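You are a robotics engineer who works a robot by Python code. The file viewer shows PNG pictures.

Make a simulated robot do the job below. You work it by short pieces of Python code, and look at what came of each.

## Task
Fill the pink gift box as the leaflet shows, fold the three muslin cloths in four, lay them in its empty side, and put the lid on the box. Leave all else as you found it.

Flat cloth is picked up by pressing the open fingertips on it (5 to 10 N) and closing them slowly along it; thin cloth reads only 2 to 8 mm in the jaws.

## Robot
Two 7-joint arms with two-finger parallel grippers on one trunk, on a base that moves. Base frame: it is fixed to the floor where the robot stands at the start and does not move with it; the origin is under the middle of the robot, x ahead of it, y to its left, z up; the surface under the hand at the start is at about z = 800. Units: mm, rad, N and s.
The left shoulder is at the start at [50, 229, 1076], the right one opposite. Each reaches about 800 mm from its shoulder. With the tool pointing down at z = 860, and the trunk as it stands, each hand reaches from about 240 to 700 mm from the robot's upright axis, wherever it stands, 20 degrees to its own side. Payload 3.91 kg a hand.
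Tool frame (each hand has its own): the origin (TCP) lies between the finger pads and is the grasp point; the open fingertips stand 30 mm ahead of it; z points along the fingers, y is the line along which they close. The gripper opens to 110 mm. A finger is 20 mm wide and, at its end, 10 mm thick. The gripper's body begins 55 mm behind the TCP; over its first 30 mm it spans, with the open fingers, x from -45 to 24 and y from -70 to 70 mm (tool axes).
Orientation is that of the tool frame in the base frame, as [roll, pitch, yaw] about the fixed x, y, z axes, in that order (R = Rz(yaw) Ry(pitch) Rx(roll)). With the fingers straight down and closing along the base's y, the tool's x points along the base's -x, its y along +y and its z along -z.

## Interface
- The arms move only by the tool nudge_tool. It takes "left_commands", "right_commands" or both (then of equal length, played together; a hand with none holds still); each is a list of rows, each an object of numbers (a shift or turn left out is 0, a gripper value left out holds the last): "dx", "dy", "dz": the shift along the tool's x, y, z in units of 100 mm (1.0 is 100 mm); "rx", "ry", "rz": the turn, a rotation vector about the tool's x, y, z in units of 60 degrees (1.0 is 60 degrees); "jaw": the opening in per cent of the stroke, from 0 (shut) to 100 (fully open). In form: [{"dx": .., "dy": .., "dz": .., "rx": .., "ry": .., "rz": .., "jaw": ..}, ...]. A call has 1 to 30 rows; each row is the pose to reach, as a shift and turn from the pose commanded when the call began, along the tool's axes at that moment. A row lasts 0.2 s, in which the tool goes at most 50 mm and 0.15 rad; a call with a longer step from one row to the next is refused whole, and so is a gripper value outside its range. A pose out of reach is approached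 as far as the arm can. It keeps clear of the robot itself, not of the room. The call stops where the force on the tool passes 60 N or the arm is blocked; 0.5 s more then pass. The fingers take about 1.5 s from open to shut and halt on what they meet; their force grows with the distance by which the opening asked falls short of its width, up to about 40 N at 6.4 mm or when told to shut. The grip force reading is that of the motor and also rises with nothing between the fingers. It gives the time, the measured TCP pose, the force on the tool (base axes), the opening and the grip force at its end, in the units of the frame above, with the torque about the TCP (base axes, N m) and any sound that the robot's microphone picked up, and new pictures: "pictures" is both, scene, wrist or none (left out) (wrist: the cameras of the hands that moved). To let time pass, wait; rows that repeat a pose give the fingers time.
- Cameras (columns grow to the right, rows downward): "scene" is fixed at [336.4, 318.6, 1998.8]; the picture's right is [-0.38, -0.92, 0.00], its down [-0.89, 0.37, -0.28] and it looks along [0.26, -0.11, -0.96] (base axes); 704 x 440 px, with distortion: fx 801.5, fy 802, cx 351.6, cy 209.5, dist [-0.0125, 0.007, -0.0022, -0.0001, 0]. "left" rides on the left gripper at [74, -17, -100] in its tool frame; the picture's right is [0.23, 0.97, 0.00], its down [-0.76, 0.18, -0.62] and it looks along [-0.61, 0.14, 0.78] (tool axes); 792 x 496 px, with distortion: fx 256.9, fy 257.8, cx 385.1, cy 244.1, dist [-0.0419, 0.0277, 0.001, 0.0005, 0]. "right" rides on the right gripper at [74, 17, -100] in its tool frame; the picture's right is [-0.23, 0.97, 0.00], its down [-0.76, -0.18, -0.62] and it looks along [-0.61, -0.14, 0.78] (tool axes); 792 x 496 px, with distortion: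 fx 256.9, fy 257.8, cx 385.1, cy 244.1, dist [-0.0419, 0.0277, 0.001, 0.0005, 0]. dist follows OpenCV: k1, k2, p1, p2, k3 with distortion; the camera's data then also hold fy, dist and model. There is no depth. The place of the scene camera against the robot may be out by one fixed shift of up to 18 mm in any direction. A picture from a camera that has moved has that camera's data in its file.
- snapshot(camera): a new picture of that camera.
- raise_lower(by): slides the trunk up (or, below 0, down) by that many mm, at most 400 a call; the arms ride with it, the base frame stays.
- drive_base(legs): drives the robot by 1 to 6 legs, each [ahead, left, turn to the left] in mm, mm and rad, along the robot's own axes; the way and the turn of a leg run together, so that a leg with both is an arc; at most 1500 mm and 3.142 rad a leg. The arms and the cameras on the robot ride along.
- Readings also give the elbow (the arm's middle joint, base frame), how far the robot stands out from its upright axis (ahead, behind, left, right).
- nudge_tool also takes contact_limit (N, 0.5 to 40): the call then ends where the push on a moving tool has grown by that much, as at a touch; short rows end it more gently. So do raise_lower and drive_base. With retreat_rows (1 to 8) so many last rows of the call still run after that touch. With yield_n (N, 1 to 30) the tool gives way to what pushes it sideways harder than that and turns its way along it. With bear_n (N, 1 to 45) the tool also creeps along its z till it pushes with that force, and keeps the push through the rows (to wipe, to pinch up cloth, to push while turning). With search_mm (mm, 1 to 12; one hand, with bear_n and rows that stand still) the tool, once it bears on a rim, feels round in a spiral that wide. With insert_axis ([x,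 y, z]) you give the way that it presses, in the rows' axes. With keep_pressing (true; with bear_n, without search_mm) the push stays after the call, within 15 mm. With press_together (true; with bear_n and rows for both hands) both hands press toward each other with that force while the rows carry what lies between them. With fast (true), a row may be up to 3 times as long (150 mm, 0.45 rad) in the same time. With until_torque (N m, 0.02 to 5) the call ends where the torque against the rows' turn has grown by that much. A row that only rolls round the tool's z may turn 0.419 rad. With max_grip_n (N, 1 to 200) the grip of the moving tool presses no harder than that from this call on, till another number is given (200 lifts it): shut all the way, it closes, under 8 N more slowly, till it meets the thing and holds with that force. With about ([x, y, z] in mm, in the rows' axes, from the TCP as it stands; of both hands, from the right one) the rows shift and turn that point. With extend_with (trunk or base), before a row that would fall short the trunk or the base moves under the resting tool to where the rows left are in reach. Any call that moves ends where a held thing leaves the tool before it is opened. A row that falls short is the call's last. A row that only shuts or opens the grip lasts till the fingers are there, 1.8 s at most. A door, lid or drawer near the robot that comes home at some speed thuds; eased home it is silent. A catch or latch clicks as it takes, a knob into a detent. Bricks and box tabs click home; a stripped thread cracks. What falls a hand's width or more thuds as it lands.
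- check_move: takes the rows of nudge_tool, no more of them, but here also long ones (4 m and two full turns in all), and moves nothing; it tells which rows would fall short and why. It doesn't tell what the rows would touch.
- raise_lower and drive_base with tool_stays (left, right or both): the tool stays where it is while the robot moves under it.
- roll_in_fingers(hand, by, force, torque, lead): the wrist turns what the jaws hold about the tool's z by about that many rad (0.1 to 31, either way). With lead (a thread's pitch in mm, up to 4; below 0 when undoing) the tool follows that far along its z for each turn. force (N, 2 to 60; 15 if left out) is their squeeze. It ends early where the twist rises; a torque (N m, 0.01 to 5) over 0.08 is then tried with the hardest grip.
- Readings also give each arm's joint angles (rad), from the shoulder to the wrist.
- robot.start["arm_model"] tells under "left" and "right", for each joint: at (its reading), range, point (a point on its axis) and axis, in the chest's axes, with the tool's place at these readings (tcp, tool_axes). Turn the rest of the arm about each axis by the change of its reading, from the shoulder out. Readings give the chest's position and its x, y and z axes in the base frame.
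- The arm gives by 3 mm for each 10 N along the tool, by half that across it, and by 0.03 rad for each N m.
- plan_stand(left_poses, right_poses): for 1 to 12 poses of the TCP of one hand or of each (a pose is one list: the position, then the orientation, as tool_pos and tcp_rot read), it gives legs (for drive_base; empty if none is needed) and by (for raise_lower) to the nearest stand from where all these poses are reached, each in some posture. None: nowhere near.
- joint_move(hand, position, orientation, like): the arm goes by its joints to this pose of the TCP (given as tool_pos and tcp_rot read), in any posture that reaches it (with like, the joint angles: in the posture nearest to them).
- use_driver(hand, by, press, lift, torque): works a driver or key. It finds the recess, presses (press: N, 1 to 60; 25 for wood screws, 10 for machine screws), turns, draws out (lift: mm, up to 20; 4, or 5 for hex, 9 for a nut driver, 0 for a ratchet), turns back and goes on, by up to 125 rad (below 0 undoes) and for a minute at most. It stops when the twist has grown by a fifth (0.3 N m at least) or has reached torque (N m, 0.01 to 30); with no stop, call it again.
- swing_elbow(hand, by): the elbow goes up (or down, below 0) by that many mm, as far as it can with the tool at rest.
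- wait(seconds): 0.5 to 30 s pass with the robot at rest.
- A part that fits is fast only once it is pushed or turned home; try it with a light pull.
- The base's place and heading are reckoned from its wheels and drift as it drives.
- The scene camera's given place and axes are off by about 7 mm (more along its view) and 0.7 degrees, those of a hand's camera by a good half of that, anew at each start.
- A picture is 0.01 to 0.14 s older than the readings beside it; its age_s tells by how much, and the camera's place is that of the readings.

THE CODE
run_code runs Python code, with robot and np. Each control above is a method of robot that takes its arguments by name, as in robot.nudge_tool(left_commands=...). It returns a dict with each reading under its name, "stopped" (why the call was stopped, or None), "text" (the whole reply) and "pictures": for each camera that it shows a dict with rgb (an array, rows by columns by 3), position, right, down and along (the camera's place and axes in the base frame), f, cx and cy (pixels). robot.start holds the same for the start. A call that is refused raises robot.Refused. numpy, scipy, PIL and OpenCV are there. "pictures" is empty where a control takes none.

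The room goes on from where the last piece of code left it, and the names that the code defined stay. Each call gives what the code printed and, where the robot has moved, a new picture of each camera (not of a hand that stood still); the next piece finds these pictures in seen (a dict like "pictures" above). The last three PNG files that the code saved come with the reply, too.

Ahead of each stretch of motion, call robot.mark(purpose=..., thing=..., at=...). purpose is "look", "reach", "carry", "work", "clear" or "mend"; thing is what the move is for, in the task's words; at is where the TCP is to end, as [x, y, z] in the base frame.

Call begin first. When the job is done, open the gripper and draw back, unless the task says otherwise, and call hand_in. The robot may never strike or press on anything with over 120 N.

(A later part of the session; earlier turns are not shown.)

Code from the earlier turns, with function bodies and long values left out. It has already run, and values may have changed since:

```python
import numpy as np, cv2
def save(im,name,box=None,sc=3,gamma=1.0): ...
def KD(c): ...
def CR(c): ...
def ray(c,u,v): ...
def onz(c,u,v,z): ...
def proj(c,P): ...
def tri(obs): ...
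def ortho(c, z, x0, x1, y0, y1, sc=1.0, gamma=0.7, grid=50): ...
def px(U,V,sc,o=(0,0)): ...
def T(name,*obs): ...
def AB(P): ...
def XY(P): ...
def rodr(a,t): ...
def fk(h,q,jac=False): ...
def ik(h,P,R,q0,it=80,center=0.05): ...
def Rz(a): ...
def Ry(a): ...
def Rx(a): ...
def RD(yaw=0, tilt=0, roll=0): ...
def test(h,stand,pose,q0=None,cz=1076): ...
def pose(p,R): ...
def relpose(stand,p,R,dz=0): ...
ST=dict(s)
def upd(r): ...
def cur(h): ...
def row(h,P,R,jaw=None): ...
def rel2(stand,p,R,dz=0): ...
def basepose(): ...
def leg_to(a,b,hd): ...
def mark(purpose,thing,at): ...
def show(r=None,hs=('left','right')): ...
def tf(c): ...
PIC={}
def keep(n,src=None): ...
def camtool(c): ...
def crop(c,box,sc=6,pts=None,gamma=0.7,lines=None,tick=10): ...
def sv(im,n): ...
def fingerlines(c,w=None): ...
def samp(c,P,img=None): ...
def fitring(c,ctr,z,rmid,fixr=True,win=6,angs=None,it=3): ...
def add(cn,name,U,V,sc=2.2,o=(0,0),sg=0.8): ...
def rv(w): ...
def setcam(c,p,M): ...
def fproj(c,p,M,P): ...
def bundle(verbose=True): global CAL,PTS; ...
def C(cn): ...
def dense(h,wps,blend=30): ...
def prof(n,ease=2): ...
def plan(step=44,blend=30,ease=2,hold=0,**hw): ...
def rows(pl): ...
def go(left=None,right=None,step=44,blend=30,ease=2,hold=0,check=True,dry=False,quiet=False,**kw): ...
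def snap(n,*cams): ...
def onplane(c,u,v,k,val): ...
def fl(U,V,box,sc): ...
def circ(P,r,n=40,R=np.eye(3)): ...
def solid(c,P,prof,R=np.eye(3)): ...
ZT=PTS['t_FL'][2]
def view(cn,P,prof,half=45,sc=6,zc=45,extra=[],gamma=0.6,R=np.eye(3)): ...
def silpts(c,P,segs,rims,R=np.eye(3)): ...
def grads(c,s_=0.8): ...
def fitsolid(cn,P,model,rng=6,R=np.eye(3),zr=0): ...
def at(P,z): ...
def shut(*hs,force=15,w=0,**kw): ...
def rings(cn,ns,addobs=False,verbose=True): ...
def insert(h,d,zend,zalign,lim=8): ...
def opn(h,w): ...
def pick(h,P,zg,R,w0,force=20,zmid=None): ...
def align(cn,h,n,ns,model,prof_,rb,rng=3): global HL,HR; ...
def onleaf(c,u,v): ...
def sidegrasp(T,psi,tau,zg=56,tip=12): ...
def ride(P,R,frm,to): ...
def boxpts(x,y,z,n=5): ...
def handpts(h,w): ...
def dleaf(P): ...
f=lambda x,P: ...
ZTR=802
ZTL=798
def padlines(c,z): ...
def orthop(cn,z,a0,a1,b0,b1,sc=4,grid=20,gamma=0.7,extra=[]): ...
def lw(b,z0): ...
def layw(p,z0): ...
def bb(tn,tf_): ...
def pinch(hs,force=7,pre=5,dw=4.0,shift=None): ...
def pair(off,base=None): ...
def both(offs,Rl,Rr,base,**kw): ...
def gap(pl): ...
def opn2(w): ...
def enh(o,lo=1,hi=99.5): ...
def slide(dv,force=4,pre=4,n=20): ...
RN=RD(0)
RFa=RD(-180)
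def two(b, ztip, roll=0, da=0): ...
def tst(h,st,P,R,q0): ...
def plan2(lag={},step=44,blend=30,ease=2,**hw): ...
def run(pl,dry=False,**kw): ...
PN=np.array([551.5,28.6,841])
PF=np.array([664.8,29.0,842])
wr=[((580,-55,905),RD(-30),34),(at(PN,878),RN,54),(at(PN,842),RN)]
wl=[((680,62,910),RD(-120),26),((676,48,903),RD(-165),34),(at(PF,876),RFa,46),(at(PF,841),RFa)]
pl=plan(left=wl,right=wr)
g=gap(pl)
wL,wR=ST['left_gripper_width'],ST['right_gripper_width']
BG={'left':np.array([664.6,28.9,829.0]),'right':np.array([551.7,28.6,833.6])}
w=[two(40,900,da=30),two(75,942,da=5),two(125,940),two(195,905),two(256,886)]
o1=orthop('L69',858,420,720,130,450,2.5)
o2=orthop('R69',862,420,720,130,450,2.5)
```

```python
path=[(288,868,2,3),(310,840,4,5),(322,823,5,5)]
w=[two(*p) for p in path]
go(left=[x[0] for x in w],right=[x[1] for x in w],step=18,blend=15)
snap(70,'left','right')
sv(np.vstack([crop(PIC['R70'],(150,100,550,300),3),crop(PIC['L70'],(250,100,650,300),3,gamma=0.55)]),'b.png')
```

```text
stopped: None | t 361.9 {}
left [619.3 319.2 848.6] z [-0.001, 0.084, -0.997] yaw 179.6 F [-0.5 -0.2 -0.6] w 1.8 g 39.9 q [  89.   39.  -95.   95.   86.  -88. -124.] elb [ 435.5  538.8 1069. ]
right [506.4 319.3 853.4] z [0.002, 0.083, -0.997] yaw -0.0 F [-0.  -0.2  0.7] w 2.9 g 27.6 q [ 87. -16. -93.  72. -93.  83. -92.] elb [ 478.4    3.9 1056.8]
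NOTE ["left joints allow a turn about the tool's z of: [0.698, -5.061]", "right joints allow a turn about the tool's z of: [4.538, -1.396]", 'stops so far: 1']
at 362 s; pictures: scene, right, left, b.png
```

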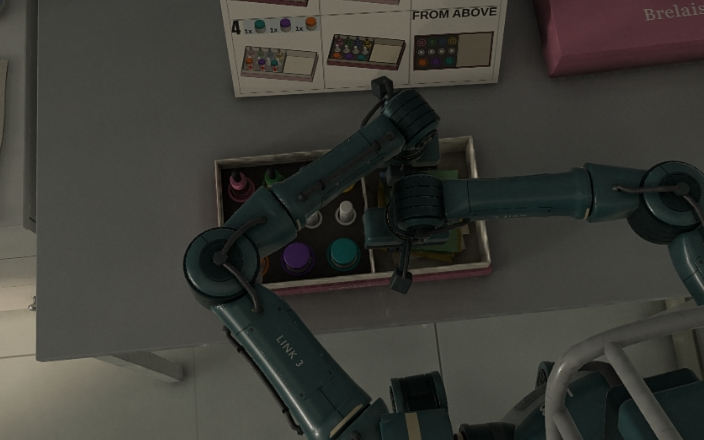

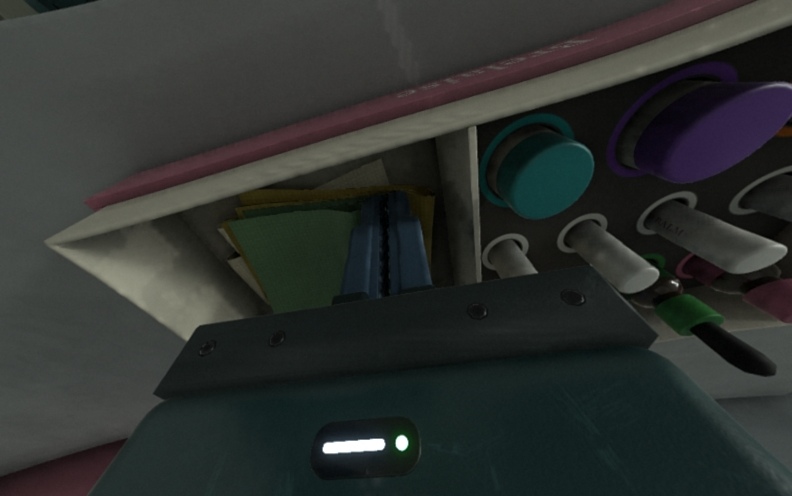

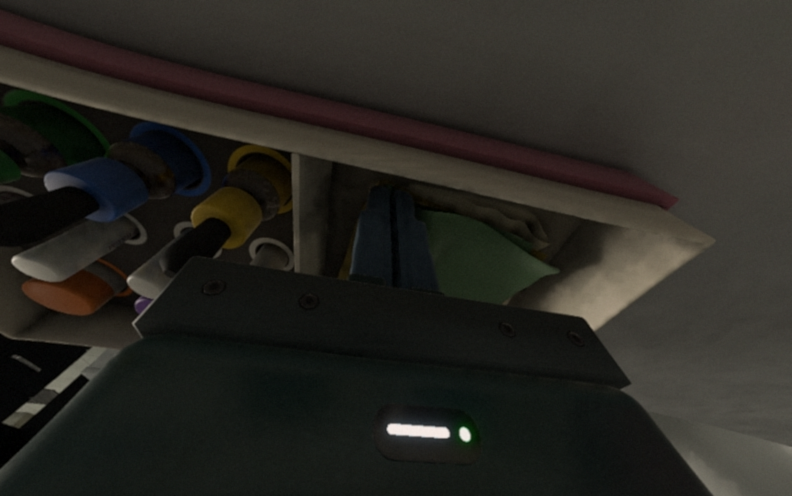

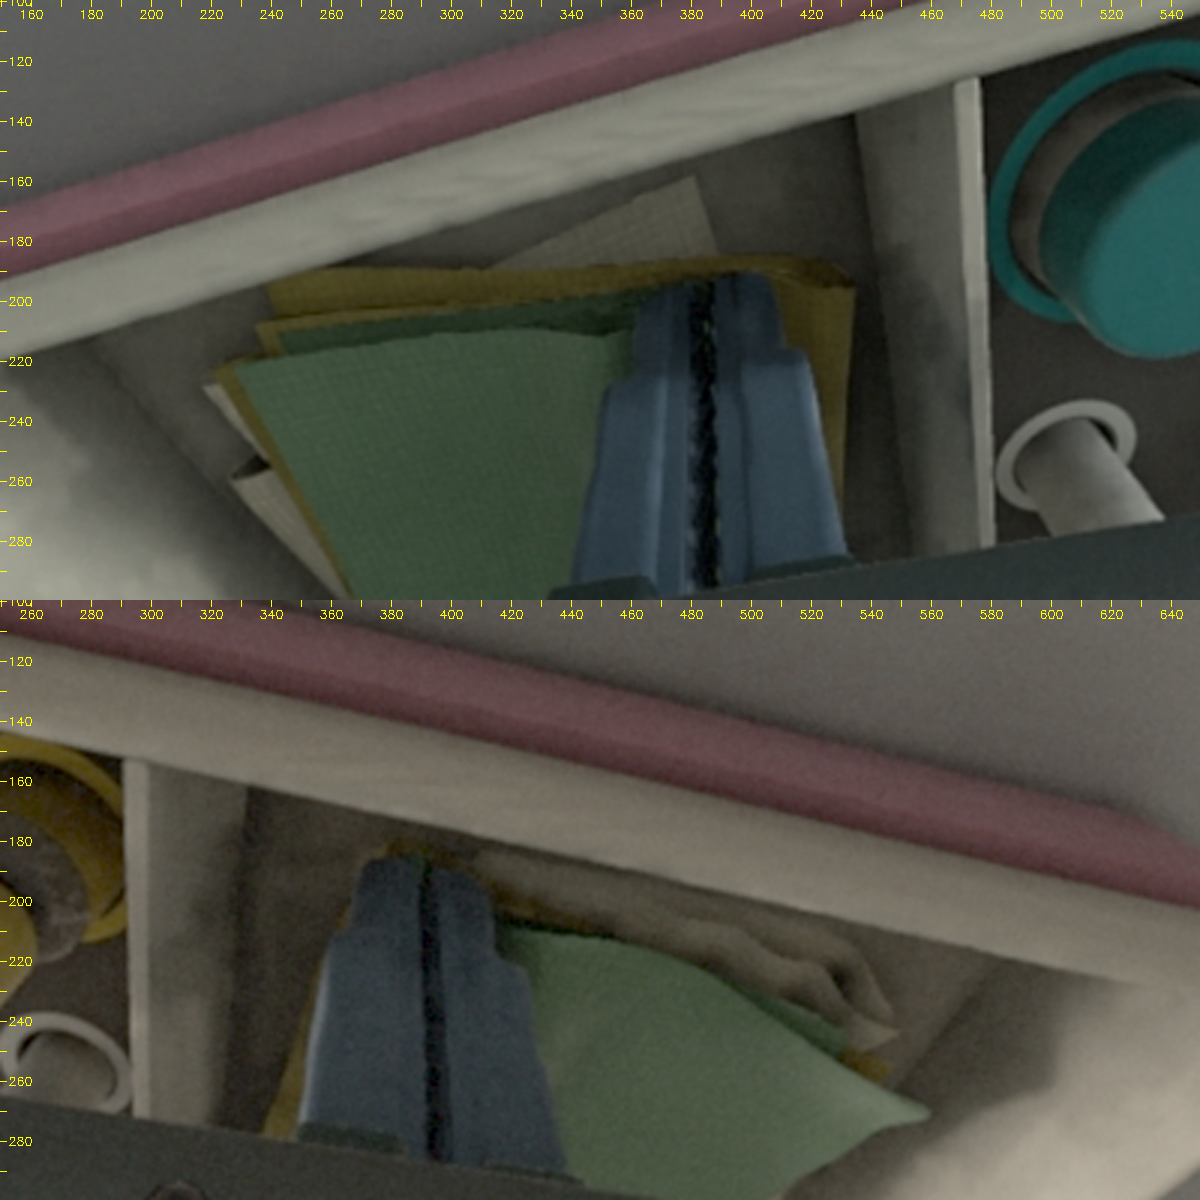

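```python
mark('clear','green muslin cloth',[506,300,935])
opn2(14)
w=[two(323,852,4,5),two(300,905,0,5)]
go(left=[x[0] for x in w],right=[x[1] for x in w],step=25,blend=15)
snap(71,'left','right')
o1=orthop('L71',816,440,680,170,380,3.5);o2=orthop('R71',820,440,680,170,380,3.5)
sv(np.hstack([o1,o2]),'b.png')
sv(np.vstack([crop(PIC['R71'],(230,110,500,320),3),crop(PIC['L71'],(300,100,570,310),3,gamma=0.55)]),'c.png')
```

```text
stopped: None | t 364.1 {}
left [618.8 299.  930.3] z [0.002, 0.004, -1.0] yaw -179.8 F [ 0.1  0.  -0.8] w 13.8 g 0.0 q [  96.   39.  -90.   95.   95.  -93. -123.] elb [ 436.3  536.8 1102. ]
right [506.  299.6 935.2] z [-0.003, -0.001, -1.0] yaw 0.1 F [-0.6 -0.3  0.5] w 13.8 g 0.0 q [ 96. -15. -87.  73. -85.  93. -92.] elb [ 478.1    1.  1106. ]
NOTE ["left joints allow a turn about the tool's z of: [0.698, -5.236]", "right joints allow a turn about the tool's z of: [4.712, -1.396]", 'stops so far: 1']
at 364 s; pictures: scene, right, left, b.png, c.png
```

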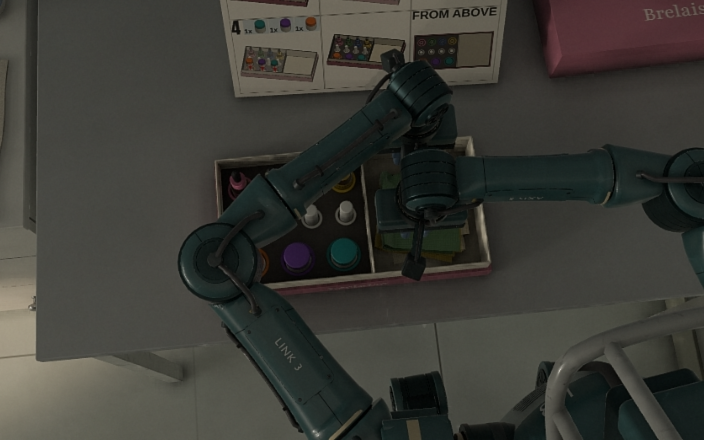

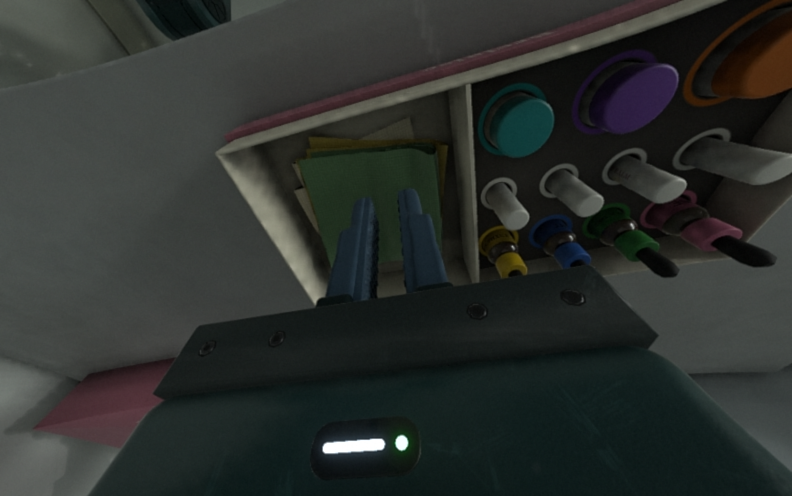

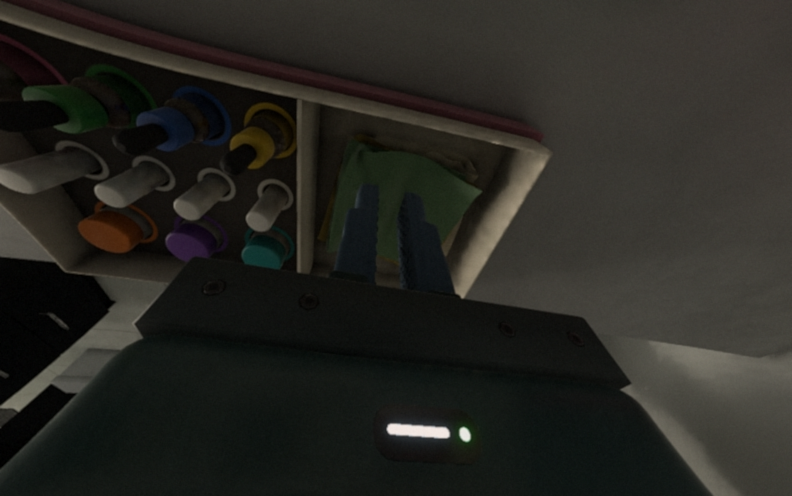

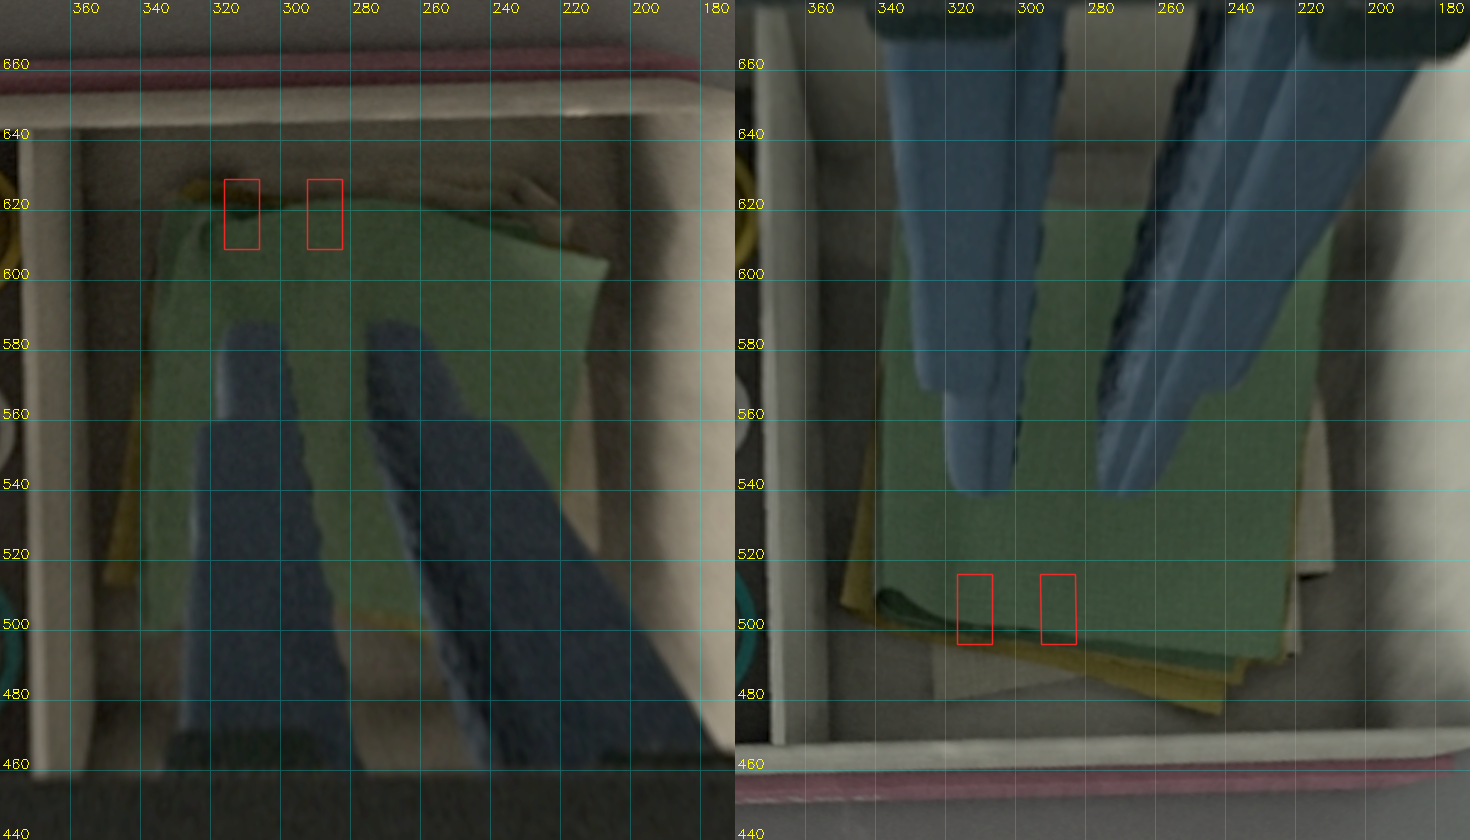

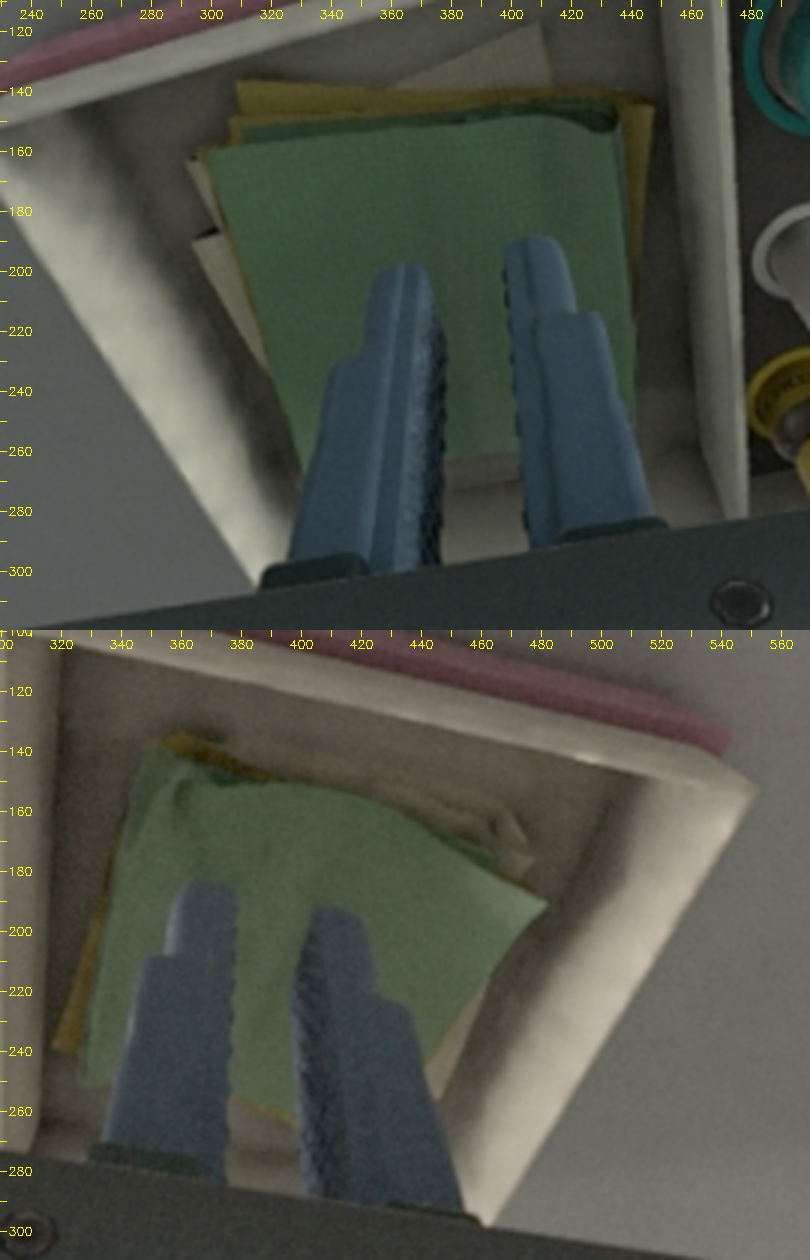

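```python
sv(crop(PIC['R65'],(480,0,792,400),3,gamma=0.6,tick=20),'a.png')
sv(np.vstack([crop(PIC['L66'],(440,160,792,380),3,gamma=0.55,tick=10),crop(PIC['L65'],(420,200,772,420),3,gamma=0.55,tick=10)]),'b.png')
sv(np.vstack([crop(PIC['R61'],(612,190,792,430),4,gamma=0.6)[:, :720],crop(PIC['R53'],(0,300,180,430),4,gamma=0.6)]),'c.png')
```

```text
at 364 s; pictures: a.png, b.png, c.png
```

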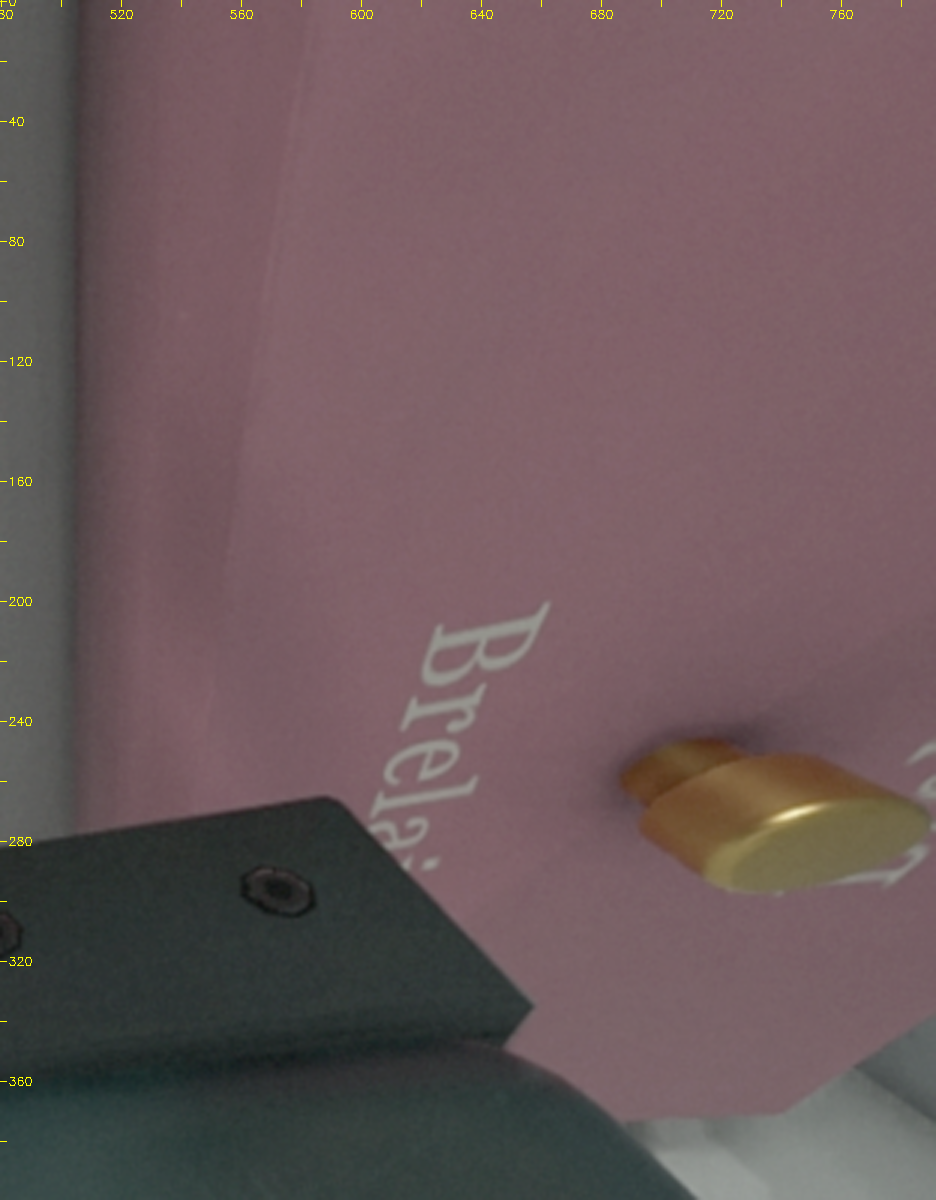

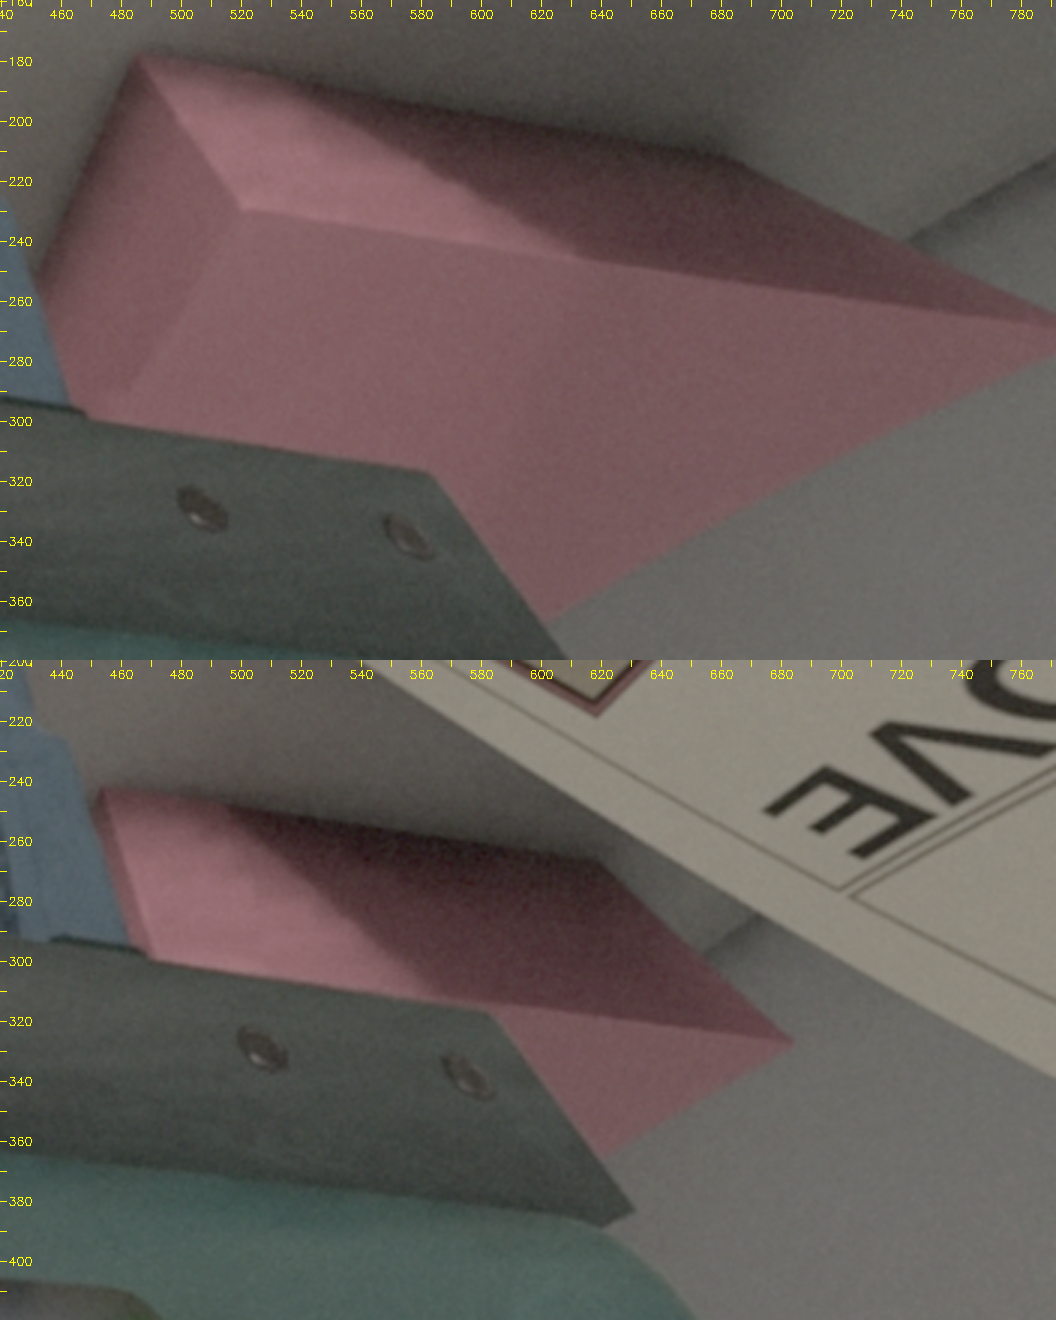

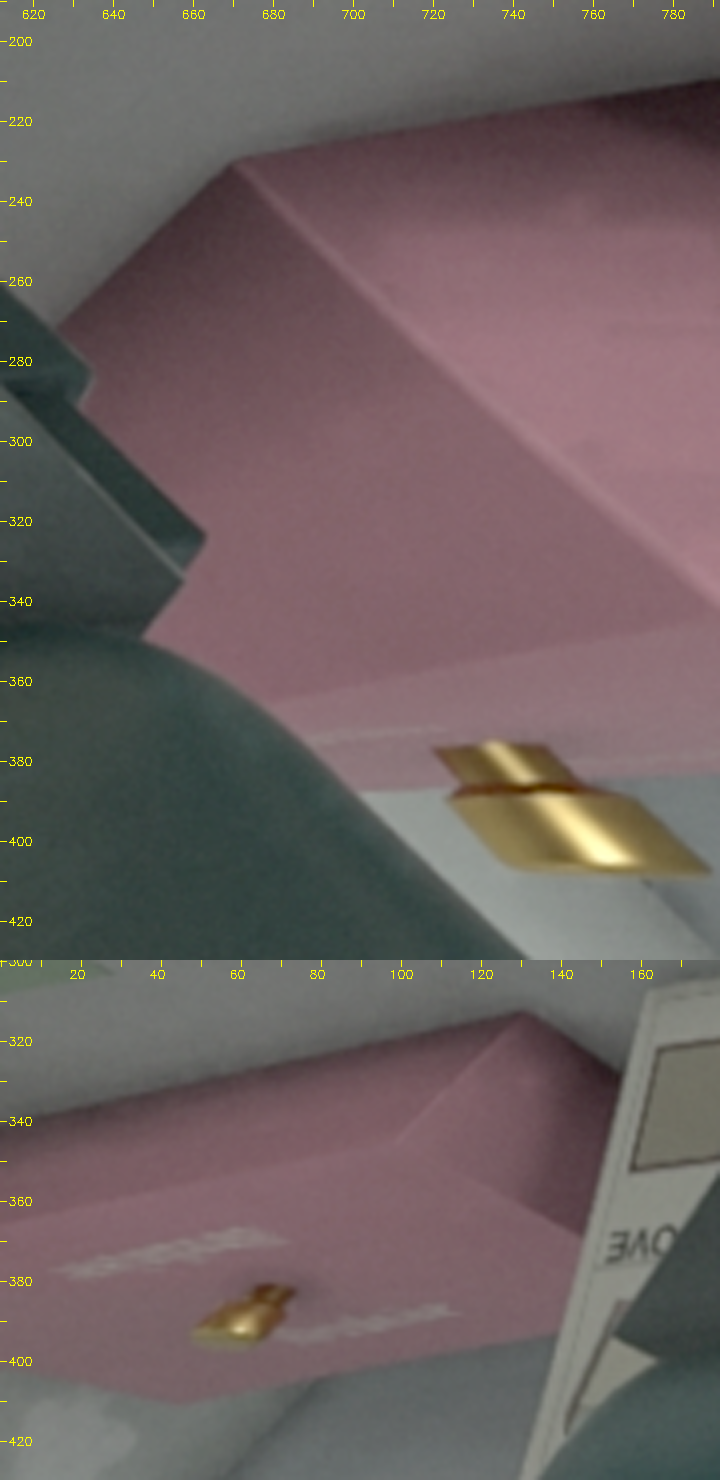

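```python
from scipy.optimize import least_squares
def lidpts(x):
    ca,cb,yw,W,L,H=x[:6];A=Rz(np.radians(yw));o={}
    for fn,sa in(('F',-1),('B',1)):
        for ln,sb in(('L',1),('R',-1)):
            for tn,z in(('b',0),('t',H)): o[fn+ln+tn]=A@np.array([sa*W/2,sb*L/2,0])+[ca,cb,z]
    return o
zt=lambda cn:ZTL if cn[0]=='L' else (ZTR if cn[0]=='R' else ZT)
obs=[('L66','FLb',487,178),('L66','FLt',520,229.5),('L66','BLb',680,211),('L65','FLb',453.5,242),('L65','BLb',618,266.5),('L65','BLt',684.5,327),('R61','FLb',670,229.5),('R65','BRt',741,371),
('L64','FLb',569,246),('L64','FLt',604,290),('L64','BLt',783,314),('R55','FRt',146,344),('R55','FLb',326,282),('R58','FRt',22,437),('R58','FRb',80,378),('R71','FRt',35,429),('R71','FRb',90,374)]
def res(x):
    o=lidpts(x);return np.concatenate([proj(C(cn),o[k]+[0,0,zt(cn)])[0]-[u,v] for cn,k,u,v in obs])
s=least_squares(res,[875,-160,2,215,400,80],loss='soft_l1');XL=s.x;print(XL.round(1));print(res(XL).reshape(-1,2).round(1).tolist())
print(tri([(C('R65'),752,281),(C('R61'),762,408)]))
def lidlines(c,x,z0,knob=None):
    o=lidpts(x);E=[('FLb','FRb'),('FRb','BRb'),('BRb','BLb'),('BLb','FLb'),('FLt','FRt'),('FRt','BRt'),('BRt','BLt'),('BLt','FLt')]+[(k+'b',k+'t') for k in('FL','FR','BL','BR')]
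    out=[]
    for p,q in E:
        P=np.linspace(o[p],o[q],25)+[0,0,z0];d=(P-c['position'])@np.array(c['along']);rr=np.linalg.norm(P-c['position'],axis=1);P=P[d/rr>0.42]
        if len(P)>1:out.append(proj(c,P))
    return out
KP=[(0,9),(12,9),(12,15),(30,15)]
ims=[]
for cn,box in(('R65',(660,220,792,320)),('R61',(660,340,792,440))):
    c=C(cn);ls=[proj(c,circ((XL[0],XL[1],ZTR+XL[5]+z),r,32)) for z,r in KP]
    ims.append(crop(c,box,6,lines=ls))
sv(np.hstack(ims),'a.png')
sv(np.vstack([crop(C(cn),(0,0,792,496),1,lines=lidlines(C(cn),XL,zt(cn)),tick=0) for cn in('R65','R66','R55')]),'b.png')
```

```text
[ 880.9 -143.9    3.3  200.8  388.9   79. ]
[[-2.4, -0.7], [1.2, -0.1], [1.2, 0.2], [-0.7, 0.5], [-0.6, 0.3], [-1.8, 1.3], [4.9, 2.3], [2.5, 0.8], [-2.7, -4.1], [2.0, -3.2], [-1.4, -2.1], [-2.2, 0.0], [0.0, -2.1], [-2.7, -1.2], [-0.5, 0.5], [1.0, -0.1], [1.5, -0.1]]
(array([ 879.1, -144.5,  903.9]), [1.9601662941445168, 1.960166294144528])
at 364 s; pictures: a.png, b.png
```

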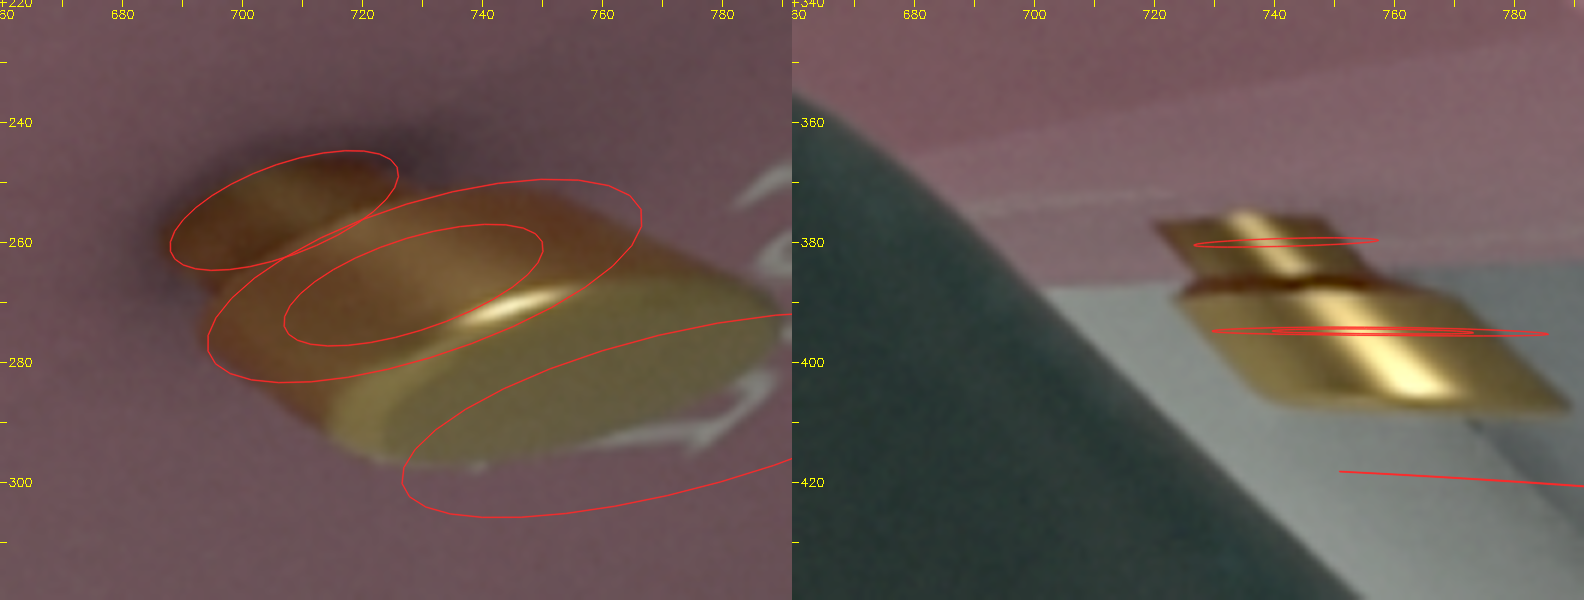

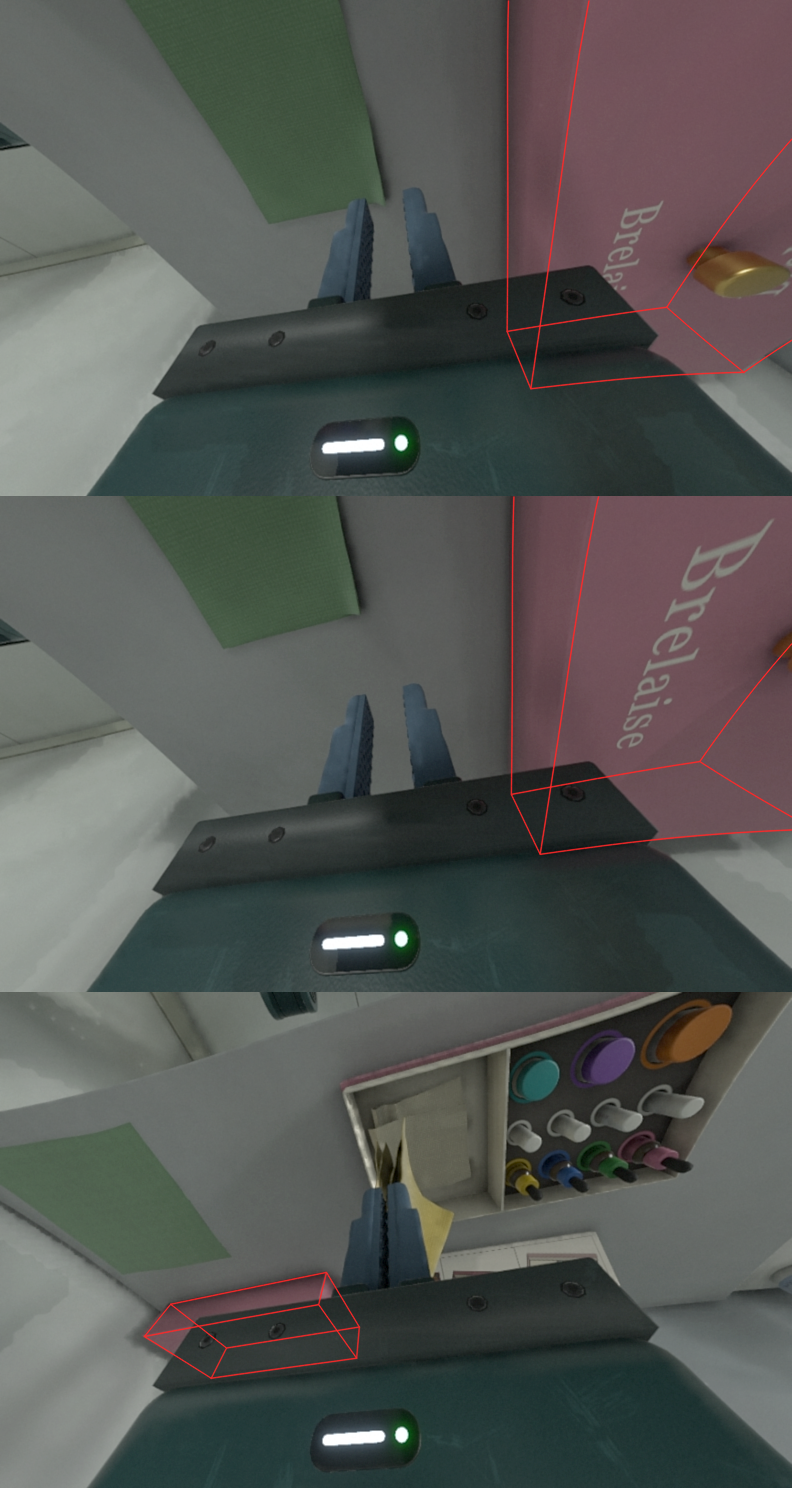

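```python
def knobres(x):
    out=[]
    for cn,pts in KO:
        c=C(cn)
        for (zi,ri),uv in pts:
            P=proj(c,circ((x[0],x[1],x[2+zi]),x[5+ri],200));out.append(np.linalg.norm(P-uv,axis=1).min())
    return np.array(out)
# z: 0 lid top,1 head bottom,2 head top ; r: 0 stem,1 head
KO=[('R65',[((0,0),(686.5,259)),((0,0),(700,247.5)),((0,0),(718,246)),((1,1),(693,274)),((1,1),(705,261)),((1,1),(735,251.5)),((1,1),(752,251.5)),((2,1),(715,291)),((2,1),(730,296.5)),((2,1),(745,270)),((2,1),(775,265.5)),((2,1),(790,274)),((2,1),(770,290))]),
    ('R61',[((0,0),(720,376.5)),((0,0),(748,376)),((1,1),(723.5,389.5)),((1,1),(771,389)),((2,1),(738,406.5)),((2,1),(790,408))])]
s=least_squares(knobres,[880,-144,880,890,904,9,14]);KX=s.x;print(KX.round(1),knobres(KX).round(1))
RK=RD(3.3,30)
q=np.array(ST['right_joint angles'])
for st in [(178,230,0)]:
    for P,R in [((560,120,1000),RD(0,10)),((800,-110,970),RK),((871,-144,913),RK),((871,-144,960),RK),((660,-110,1010),RK),((600,0,1030),RK),((560,200,1030),RK)]: q=tst('right',st,P,R,q)
for st in [(120,400,0),(135,430,0)]:
    for P in[(549,385,1030),(549,385,941)]: q=tst('right',st,P,RD(0.8,30),q)
print({k:ST[k] for k in ST if 'stands' in k or 'trunk' in k})
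```

```text
[ 885.4 -150.1  876.9  888.2  901.6   10.1   14.7] [1.5 1.1 0.5 1.5 0.8 0.3 0.4 2.2 1.8 1.  0.7 0.7 1.4 1.1 0.2 1.7 0.4 1.9 0.4]
right (178, 230, 0) (560, 120, 1000) q [113.  38. -92. 120. -79.  90. -98.] e 0.0 0.0 elb [ 465. -174. 1174.] ws 341
right (178, 230, 0) (800, -110, 970) q [  99.   53.  -94.   79.  -98.   67. -154.] e 0.0 0.0 elb [ 430. -233. 1108.] ws 495
right (178, 230, 0) (871, -144, 913) q [  91.   40.  -91.   51.  -93.   60. -171.] e 0.0 0.016 elb [ 478. -184. 1079.] ws 568
right (178, 230, 0) (871, -144, 960) q [  95.   40.  -90.   50.  -92.   65. -171.] e 0.0 0.031 elb [ 478. -181. 1099.] ws 571
right (178, 230, 0) (660, -110, 1010) q [ 104.   74.  -87.  113.  -98.   79. -143.] e 0.0 0.0 elb [ 332. -291. 1103.] ws 370
right (178, 230, 0) (600, 0, 1030) q [ 111.   64.  -87.  128.  -96.   87. -118.] e 0.0 0.0 elb [ 373. -268. 1132.] ws 302
right (178, 230, 0) (560, 200, 1030) q [121.  23. -94. 123. -91.  85. -84.] e 0.0 0.0 elb [ 479. -104. 1225.] ws 328
right (120, 400, 0) (549, 385, 1030) q [121.  20. -98. 112. -92.  82. -88.] e 0.0 0.0 elb [ 428.   86. 1226.] ws 374
right (120, 400, 0) (549, 385, 941) q [ 111.   18. -105.  116. -105.   78.  -80.] e 0.0 0.0 elb [ 452.   93. 1181.] ws 356
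right (135, 430, 0) (549, 385, 1030) q [122.  26. -98. 119. -92.  83. -88.] e 0.0 0.0 elb [ 432.   85. 1225.] ws 346
right (135, 430, 0) (549, 385, 941) q [ 112.   24. -105.  123. -107.   79.  -79.] e 0.0 0.0 elb [ 457.   92. 1179.] ws 327
{'trunk travel left (down, up)': [-296.0, 207.0], 'stands out': [580.0, 300.0, 470.0, 300.0]}
at 364 s; pictures: none, as the robot has not moved
```

```python
RK=RD(-18,30);RLP=RD(-85,35)
q=np.array(ST['right_joint angles'])
for st in [(178,230,0)]:
    for P,R in [((640,170,990),RD(-15,20)),((800,-120,965),RK),((871,-141,913),RK),((871,-141,960),RK),((660,-90,1010),RK),((600,20,1030),RK),((580,180,1030),RK)]: q=tst('right',st,P,R,q)
for st in [(125,440,0)]:
    for P in[(549,388,1030),(549,388,941)]: q=tst('right',st,P,RD(-20.5,30),q)
st=tuple(round(float(x)) for x in basepose())
wl=[((620,330,985),RD(-170,5),20),((540,385,985),RD(-120,22),36),((455,388,950),RLP,44)]
wr=[((515,215,975),RD(-5,5),25),((610,80,990),RD(-15,20),56)]
pl=plan(left=wl,right=wr);print(gap(pl))
q=np.array(ST['left_joint angles'])
for P,R,j in pl['left'][::3]+pl['left'][-1:]: q=tst('left',st,P.round(),R,q)
q=np.array(ST['right_joint angles'])
for P,R,j in pl['right'][::3]+pl['right'][-1:]: q=tst('right',st,P.round(),R,q)
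run(pl,dry=True)
```

```text
right (178, 230, 0) (640, 170, 990) q [112.  23. -99. 104. -90.  87. -85.] e 0.0 0.0 elb [ 500. -103. 1185.] ws 406
right (178, 230, 0) (800, -120, 965) q [ 103.   50. -100.   80. -105.   72. -129.] e 0.0 0.0 elb [ 440. -222. 1120.] ws 493
right (178, 230, 0) (871, -141, 913) q [  93.   37.  -97.   53. -103.   63. -142.] e 0.0 0.0 elb [ 486. -171. 1089.] ws 564
right (178, 230, 0) (871, -141, 960) q [  98.   37.  -96.   52. -101.   68. -144.] e 0.0 0.0 elb [ 486. -169. 1108.] ws 566
right (178, 230, 0) (660, -90, 1010) q [ 109.   66.  -94.  115. -105.   87. -114.] e 0.0 0.0 elb [ 364. -274. 1123.] ws 361
right (178, 230, 0) (600, 20, 1030) q [119.  52. -97. 127. -96.  93. -90.] e 0.0 0.0 elb [ 408. -233. 1173.] ws 309
right (178, 230, 0) (580, 180, 1030) q [ 125.   20. -101.  117.  -87.   89.  -69.] e 0.0 0.0 elb [ 473.  -86. 1245.] ws 355
right (125, 440, 0) (549, 388, 1030) q [ 126.   19. -103.  112.  -87.   88.  -70.] e 0.0 0.0 elb [ 421.  128. 1246.] ws 374
right (125, 440, 0) (549, 388, 941) q [ 116.   17. -109.  116. -100.   83.  -61.] e 0.0 0.0 elb [ 449.  136. 1201.] ws 355
[23, 26, 30, 36, 39, 45, 61, 83, 106, 127, 145, 167, 193, 220, 235, 242]
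left (136, 126, 0) [619. 306. 942.] q [ 100.   40.  -94.   95.   99.  -93. -123.] e 0.0 0.0 elb [ 433.  539. 1118.] ws 443
left (136, 126, 0) [604. 341. 985.] q [ 106.   45.  -95.   92.  109.  -98. -112.] e 0.0 0.0 elb [ 412.  559. 1138.] ws 453
left (136, 126, 0) [571. 364. 985.] q [104.  54. -93.  98. 115. -97. -94.] e 0.0 0.0 elb [ 379.  594. 1125.] ws 432
left (136, 126, 0) [537. 384. 983.] q [101.  64. -88. 105. 119. -94. -75.] e 0.0 0.0 elb [ 335.  626. 1105.] ws 405
left (136, 126, 0) [488. 387. 964.] q [ 92.  80. -82. 119. 120. -82. -59.] e 0.0 0.0 elb [ 260.  657. 1082.] ws 342
left (136, 126, 0) [455. 388. 950.] q [ 85.  91. -79. 129. 120. -71. -50.] e 0.0 0.0 elb [ 198.  665. 1079.] ws 297
left (136, 126, 0) [455. 388. 950.] q [ 81.  91. -75. 129. 120. -71. -50.] e 0.0 0.0 elb [ 198.  665. 1079.] ws 297
right (136, 126, 0) [507. 294. 938.] q [103. -15. -94.  73. -76.  87. -92.] e 0.0 0.0 elb [ 473.   -4. 1141.] ws 513
right (136, 126, 0) [511. 249. 959.] q [109.  -6. -96.  84. -73.  84. -88.] e 0.0 0.0 elb [ 476.  -49. 1174.] ws 479
right (136, 126, 0) [526. 201. 976.] q [113.   2. -98.  92. -74.  83. -86.] e 0.0 0.0 elb [ 473.  -94. 1195.] ws 451
right (136, 126, 0) [557. 156. 982.] q [ 115.    9. -100.   96.  -78.   83.  -85.] e 0.0 0.0 elb [ 468. -131. 1202.] ws 437
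right (136, 126, 0) [589. 110. 987.] q [ 115.   15. -102.   99.  -83.   83.  -86.] e 0.0 0.0 elb [ 463. -167. 1202.] ws 427
right (136, 126, 0) [610.  80. 990.] q [ 115.   20. -103.  100.  -87.   84.  -86.] e 0.0 0.0 elb [ 458. -189. 1199.] ws 423
right (136, 126, 0) [610.  80. 990.] q [ 115.   20. -102.  100.  -88.   84.  -86.] e 0.0 0.0 elb [ 459. -189. 1198.] ws 423
16 rows: every row is in reach
at 364 s; pictures: scene
```

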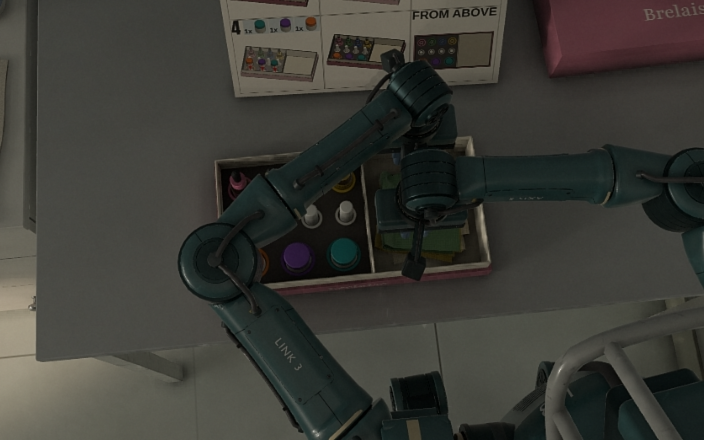

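```python
mark('reach','lid',[871,-141,913])
run(pl)
r=upd(robot.drive_base(legs=[leg_to(176,230,0)]));show(r);print(basepose());print([l for l in r['text'].split('\n') if not l.startswith(('left_','right_'))])
snap(72,'left','right','scene')
c=C('R72');sv(crop(c,(0,0,792,496),2,lines=lidlines(c,XL,ZTR),tick=0),'a.png')
sv(crop(PIC['S72'],(200,120,520,320),4,tick=0),'b.png')
```

```text
stopped: None | t 367.8 {}
left [454.9 388.  949.9] z [0.052, -0.574, -0.817] yaw -85.0 F [ 0.4 -0.1 -0.6] w 43.7 g 0.0 q [ 94.  91. -87. 129. 120. -71. -50.] elb [ 198.8  667.1 1078. ]
right [610.3  80.  989.7] z [0.333, -0.09, -0.939] yaw -15.0 F [-0.4 -0.4  0. ] w 55.6 g 0.0 q [103.  22. -89. 100. -97.  95. -87.] elb [ 475.  -194.1 1143.9]
stopped: None | t 369.2 {}
left [493.7 496.1 949.6] z [0.051, -0.574, -0.817] yaw -85.1 F [ 0.3 -0.  -0.6] w 43.7 g 0.2 q [ 94.  91. -87. 129. 120. -71. -50.] elb [ 238.2  774.7 1077.8]
right [648.7 188.  989.5] z [0.333, -0.091, -0.939] yaw -15.0 F [-0.   0.1  0. ] w 55.6 g 0.1 q [103.  21. -89. 100. -97.  95. -87.] elb [ 513.5  -87.  1145. ]
(np.float64(172.26313105828316), np.float64(230.8765550635161), np.float64(0.4010704565915734))
['t: 369.2', 'trunk travel left (down, up): [-296.0, 207.0]', 'robot x, y, heading: [230.4, 172.9, -0.279]', 'stands out: [500.0, 300.0, 600.0, 380.0]', 'chest position: [233.6, 177.7, 1075.4]', 'chest axes: [[0.961, -0.2766, 0.0], [0.2766, 0.961, -0.0013], [0.0004, 0.0013, 1.0]]', 'stops so far: 1']
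at 369 s; pictures: scene, right, left, a.png, b.png
```

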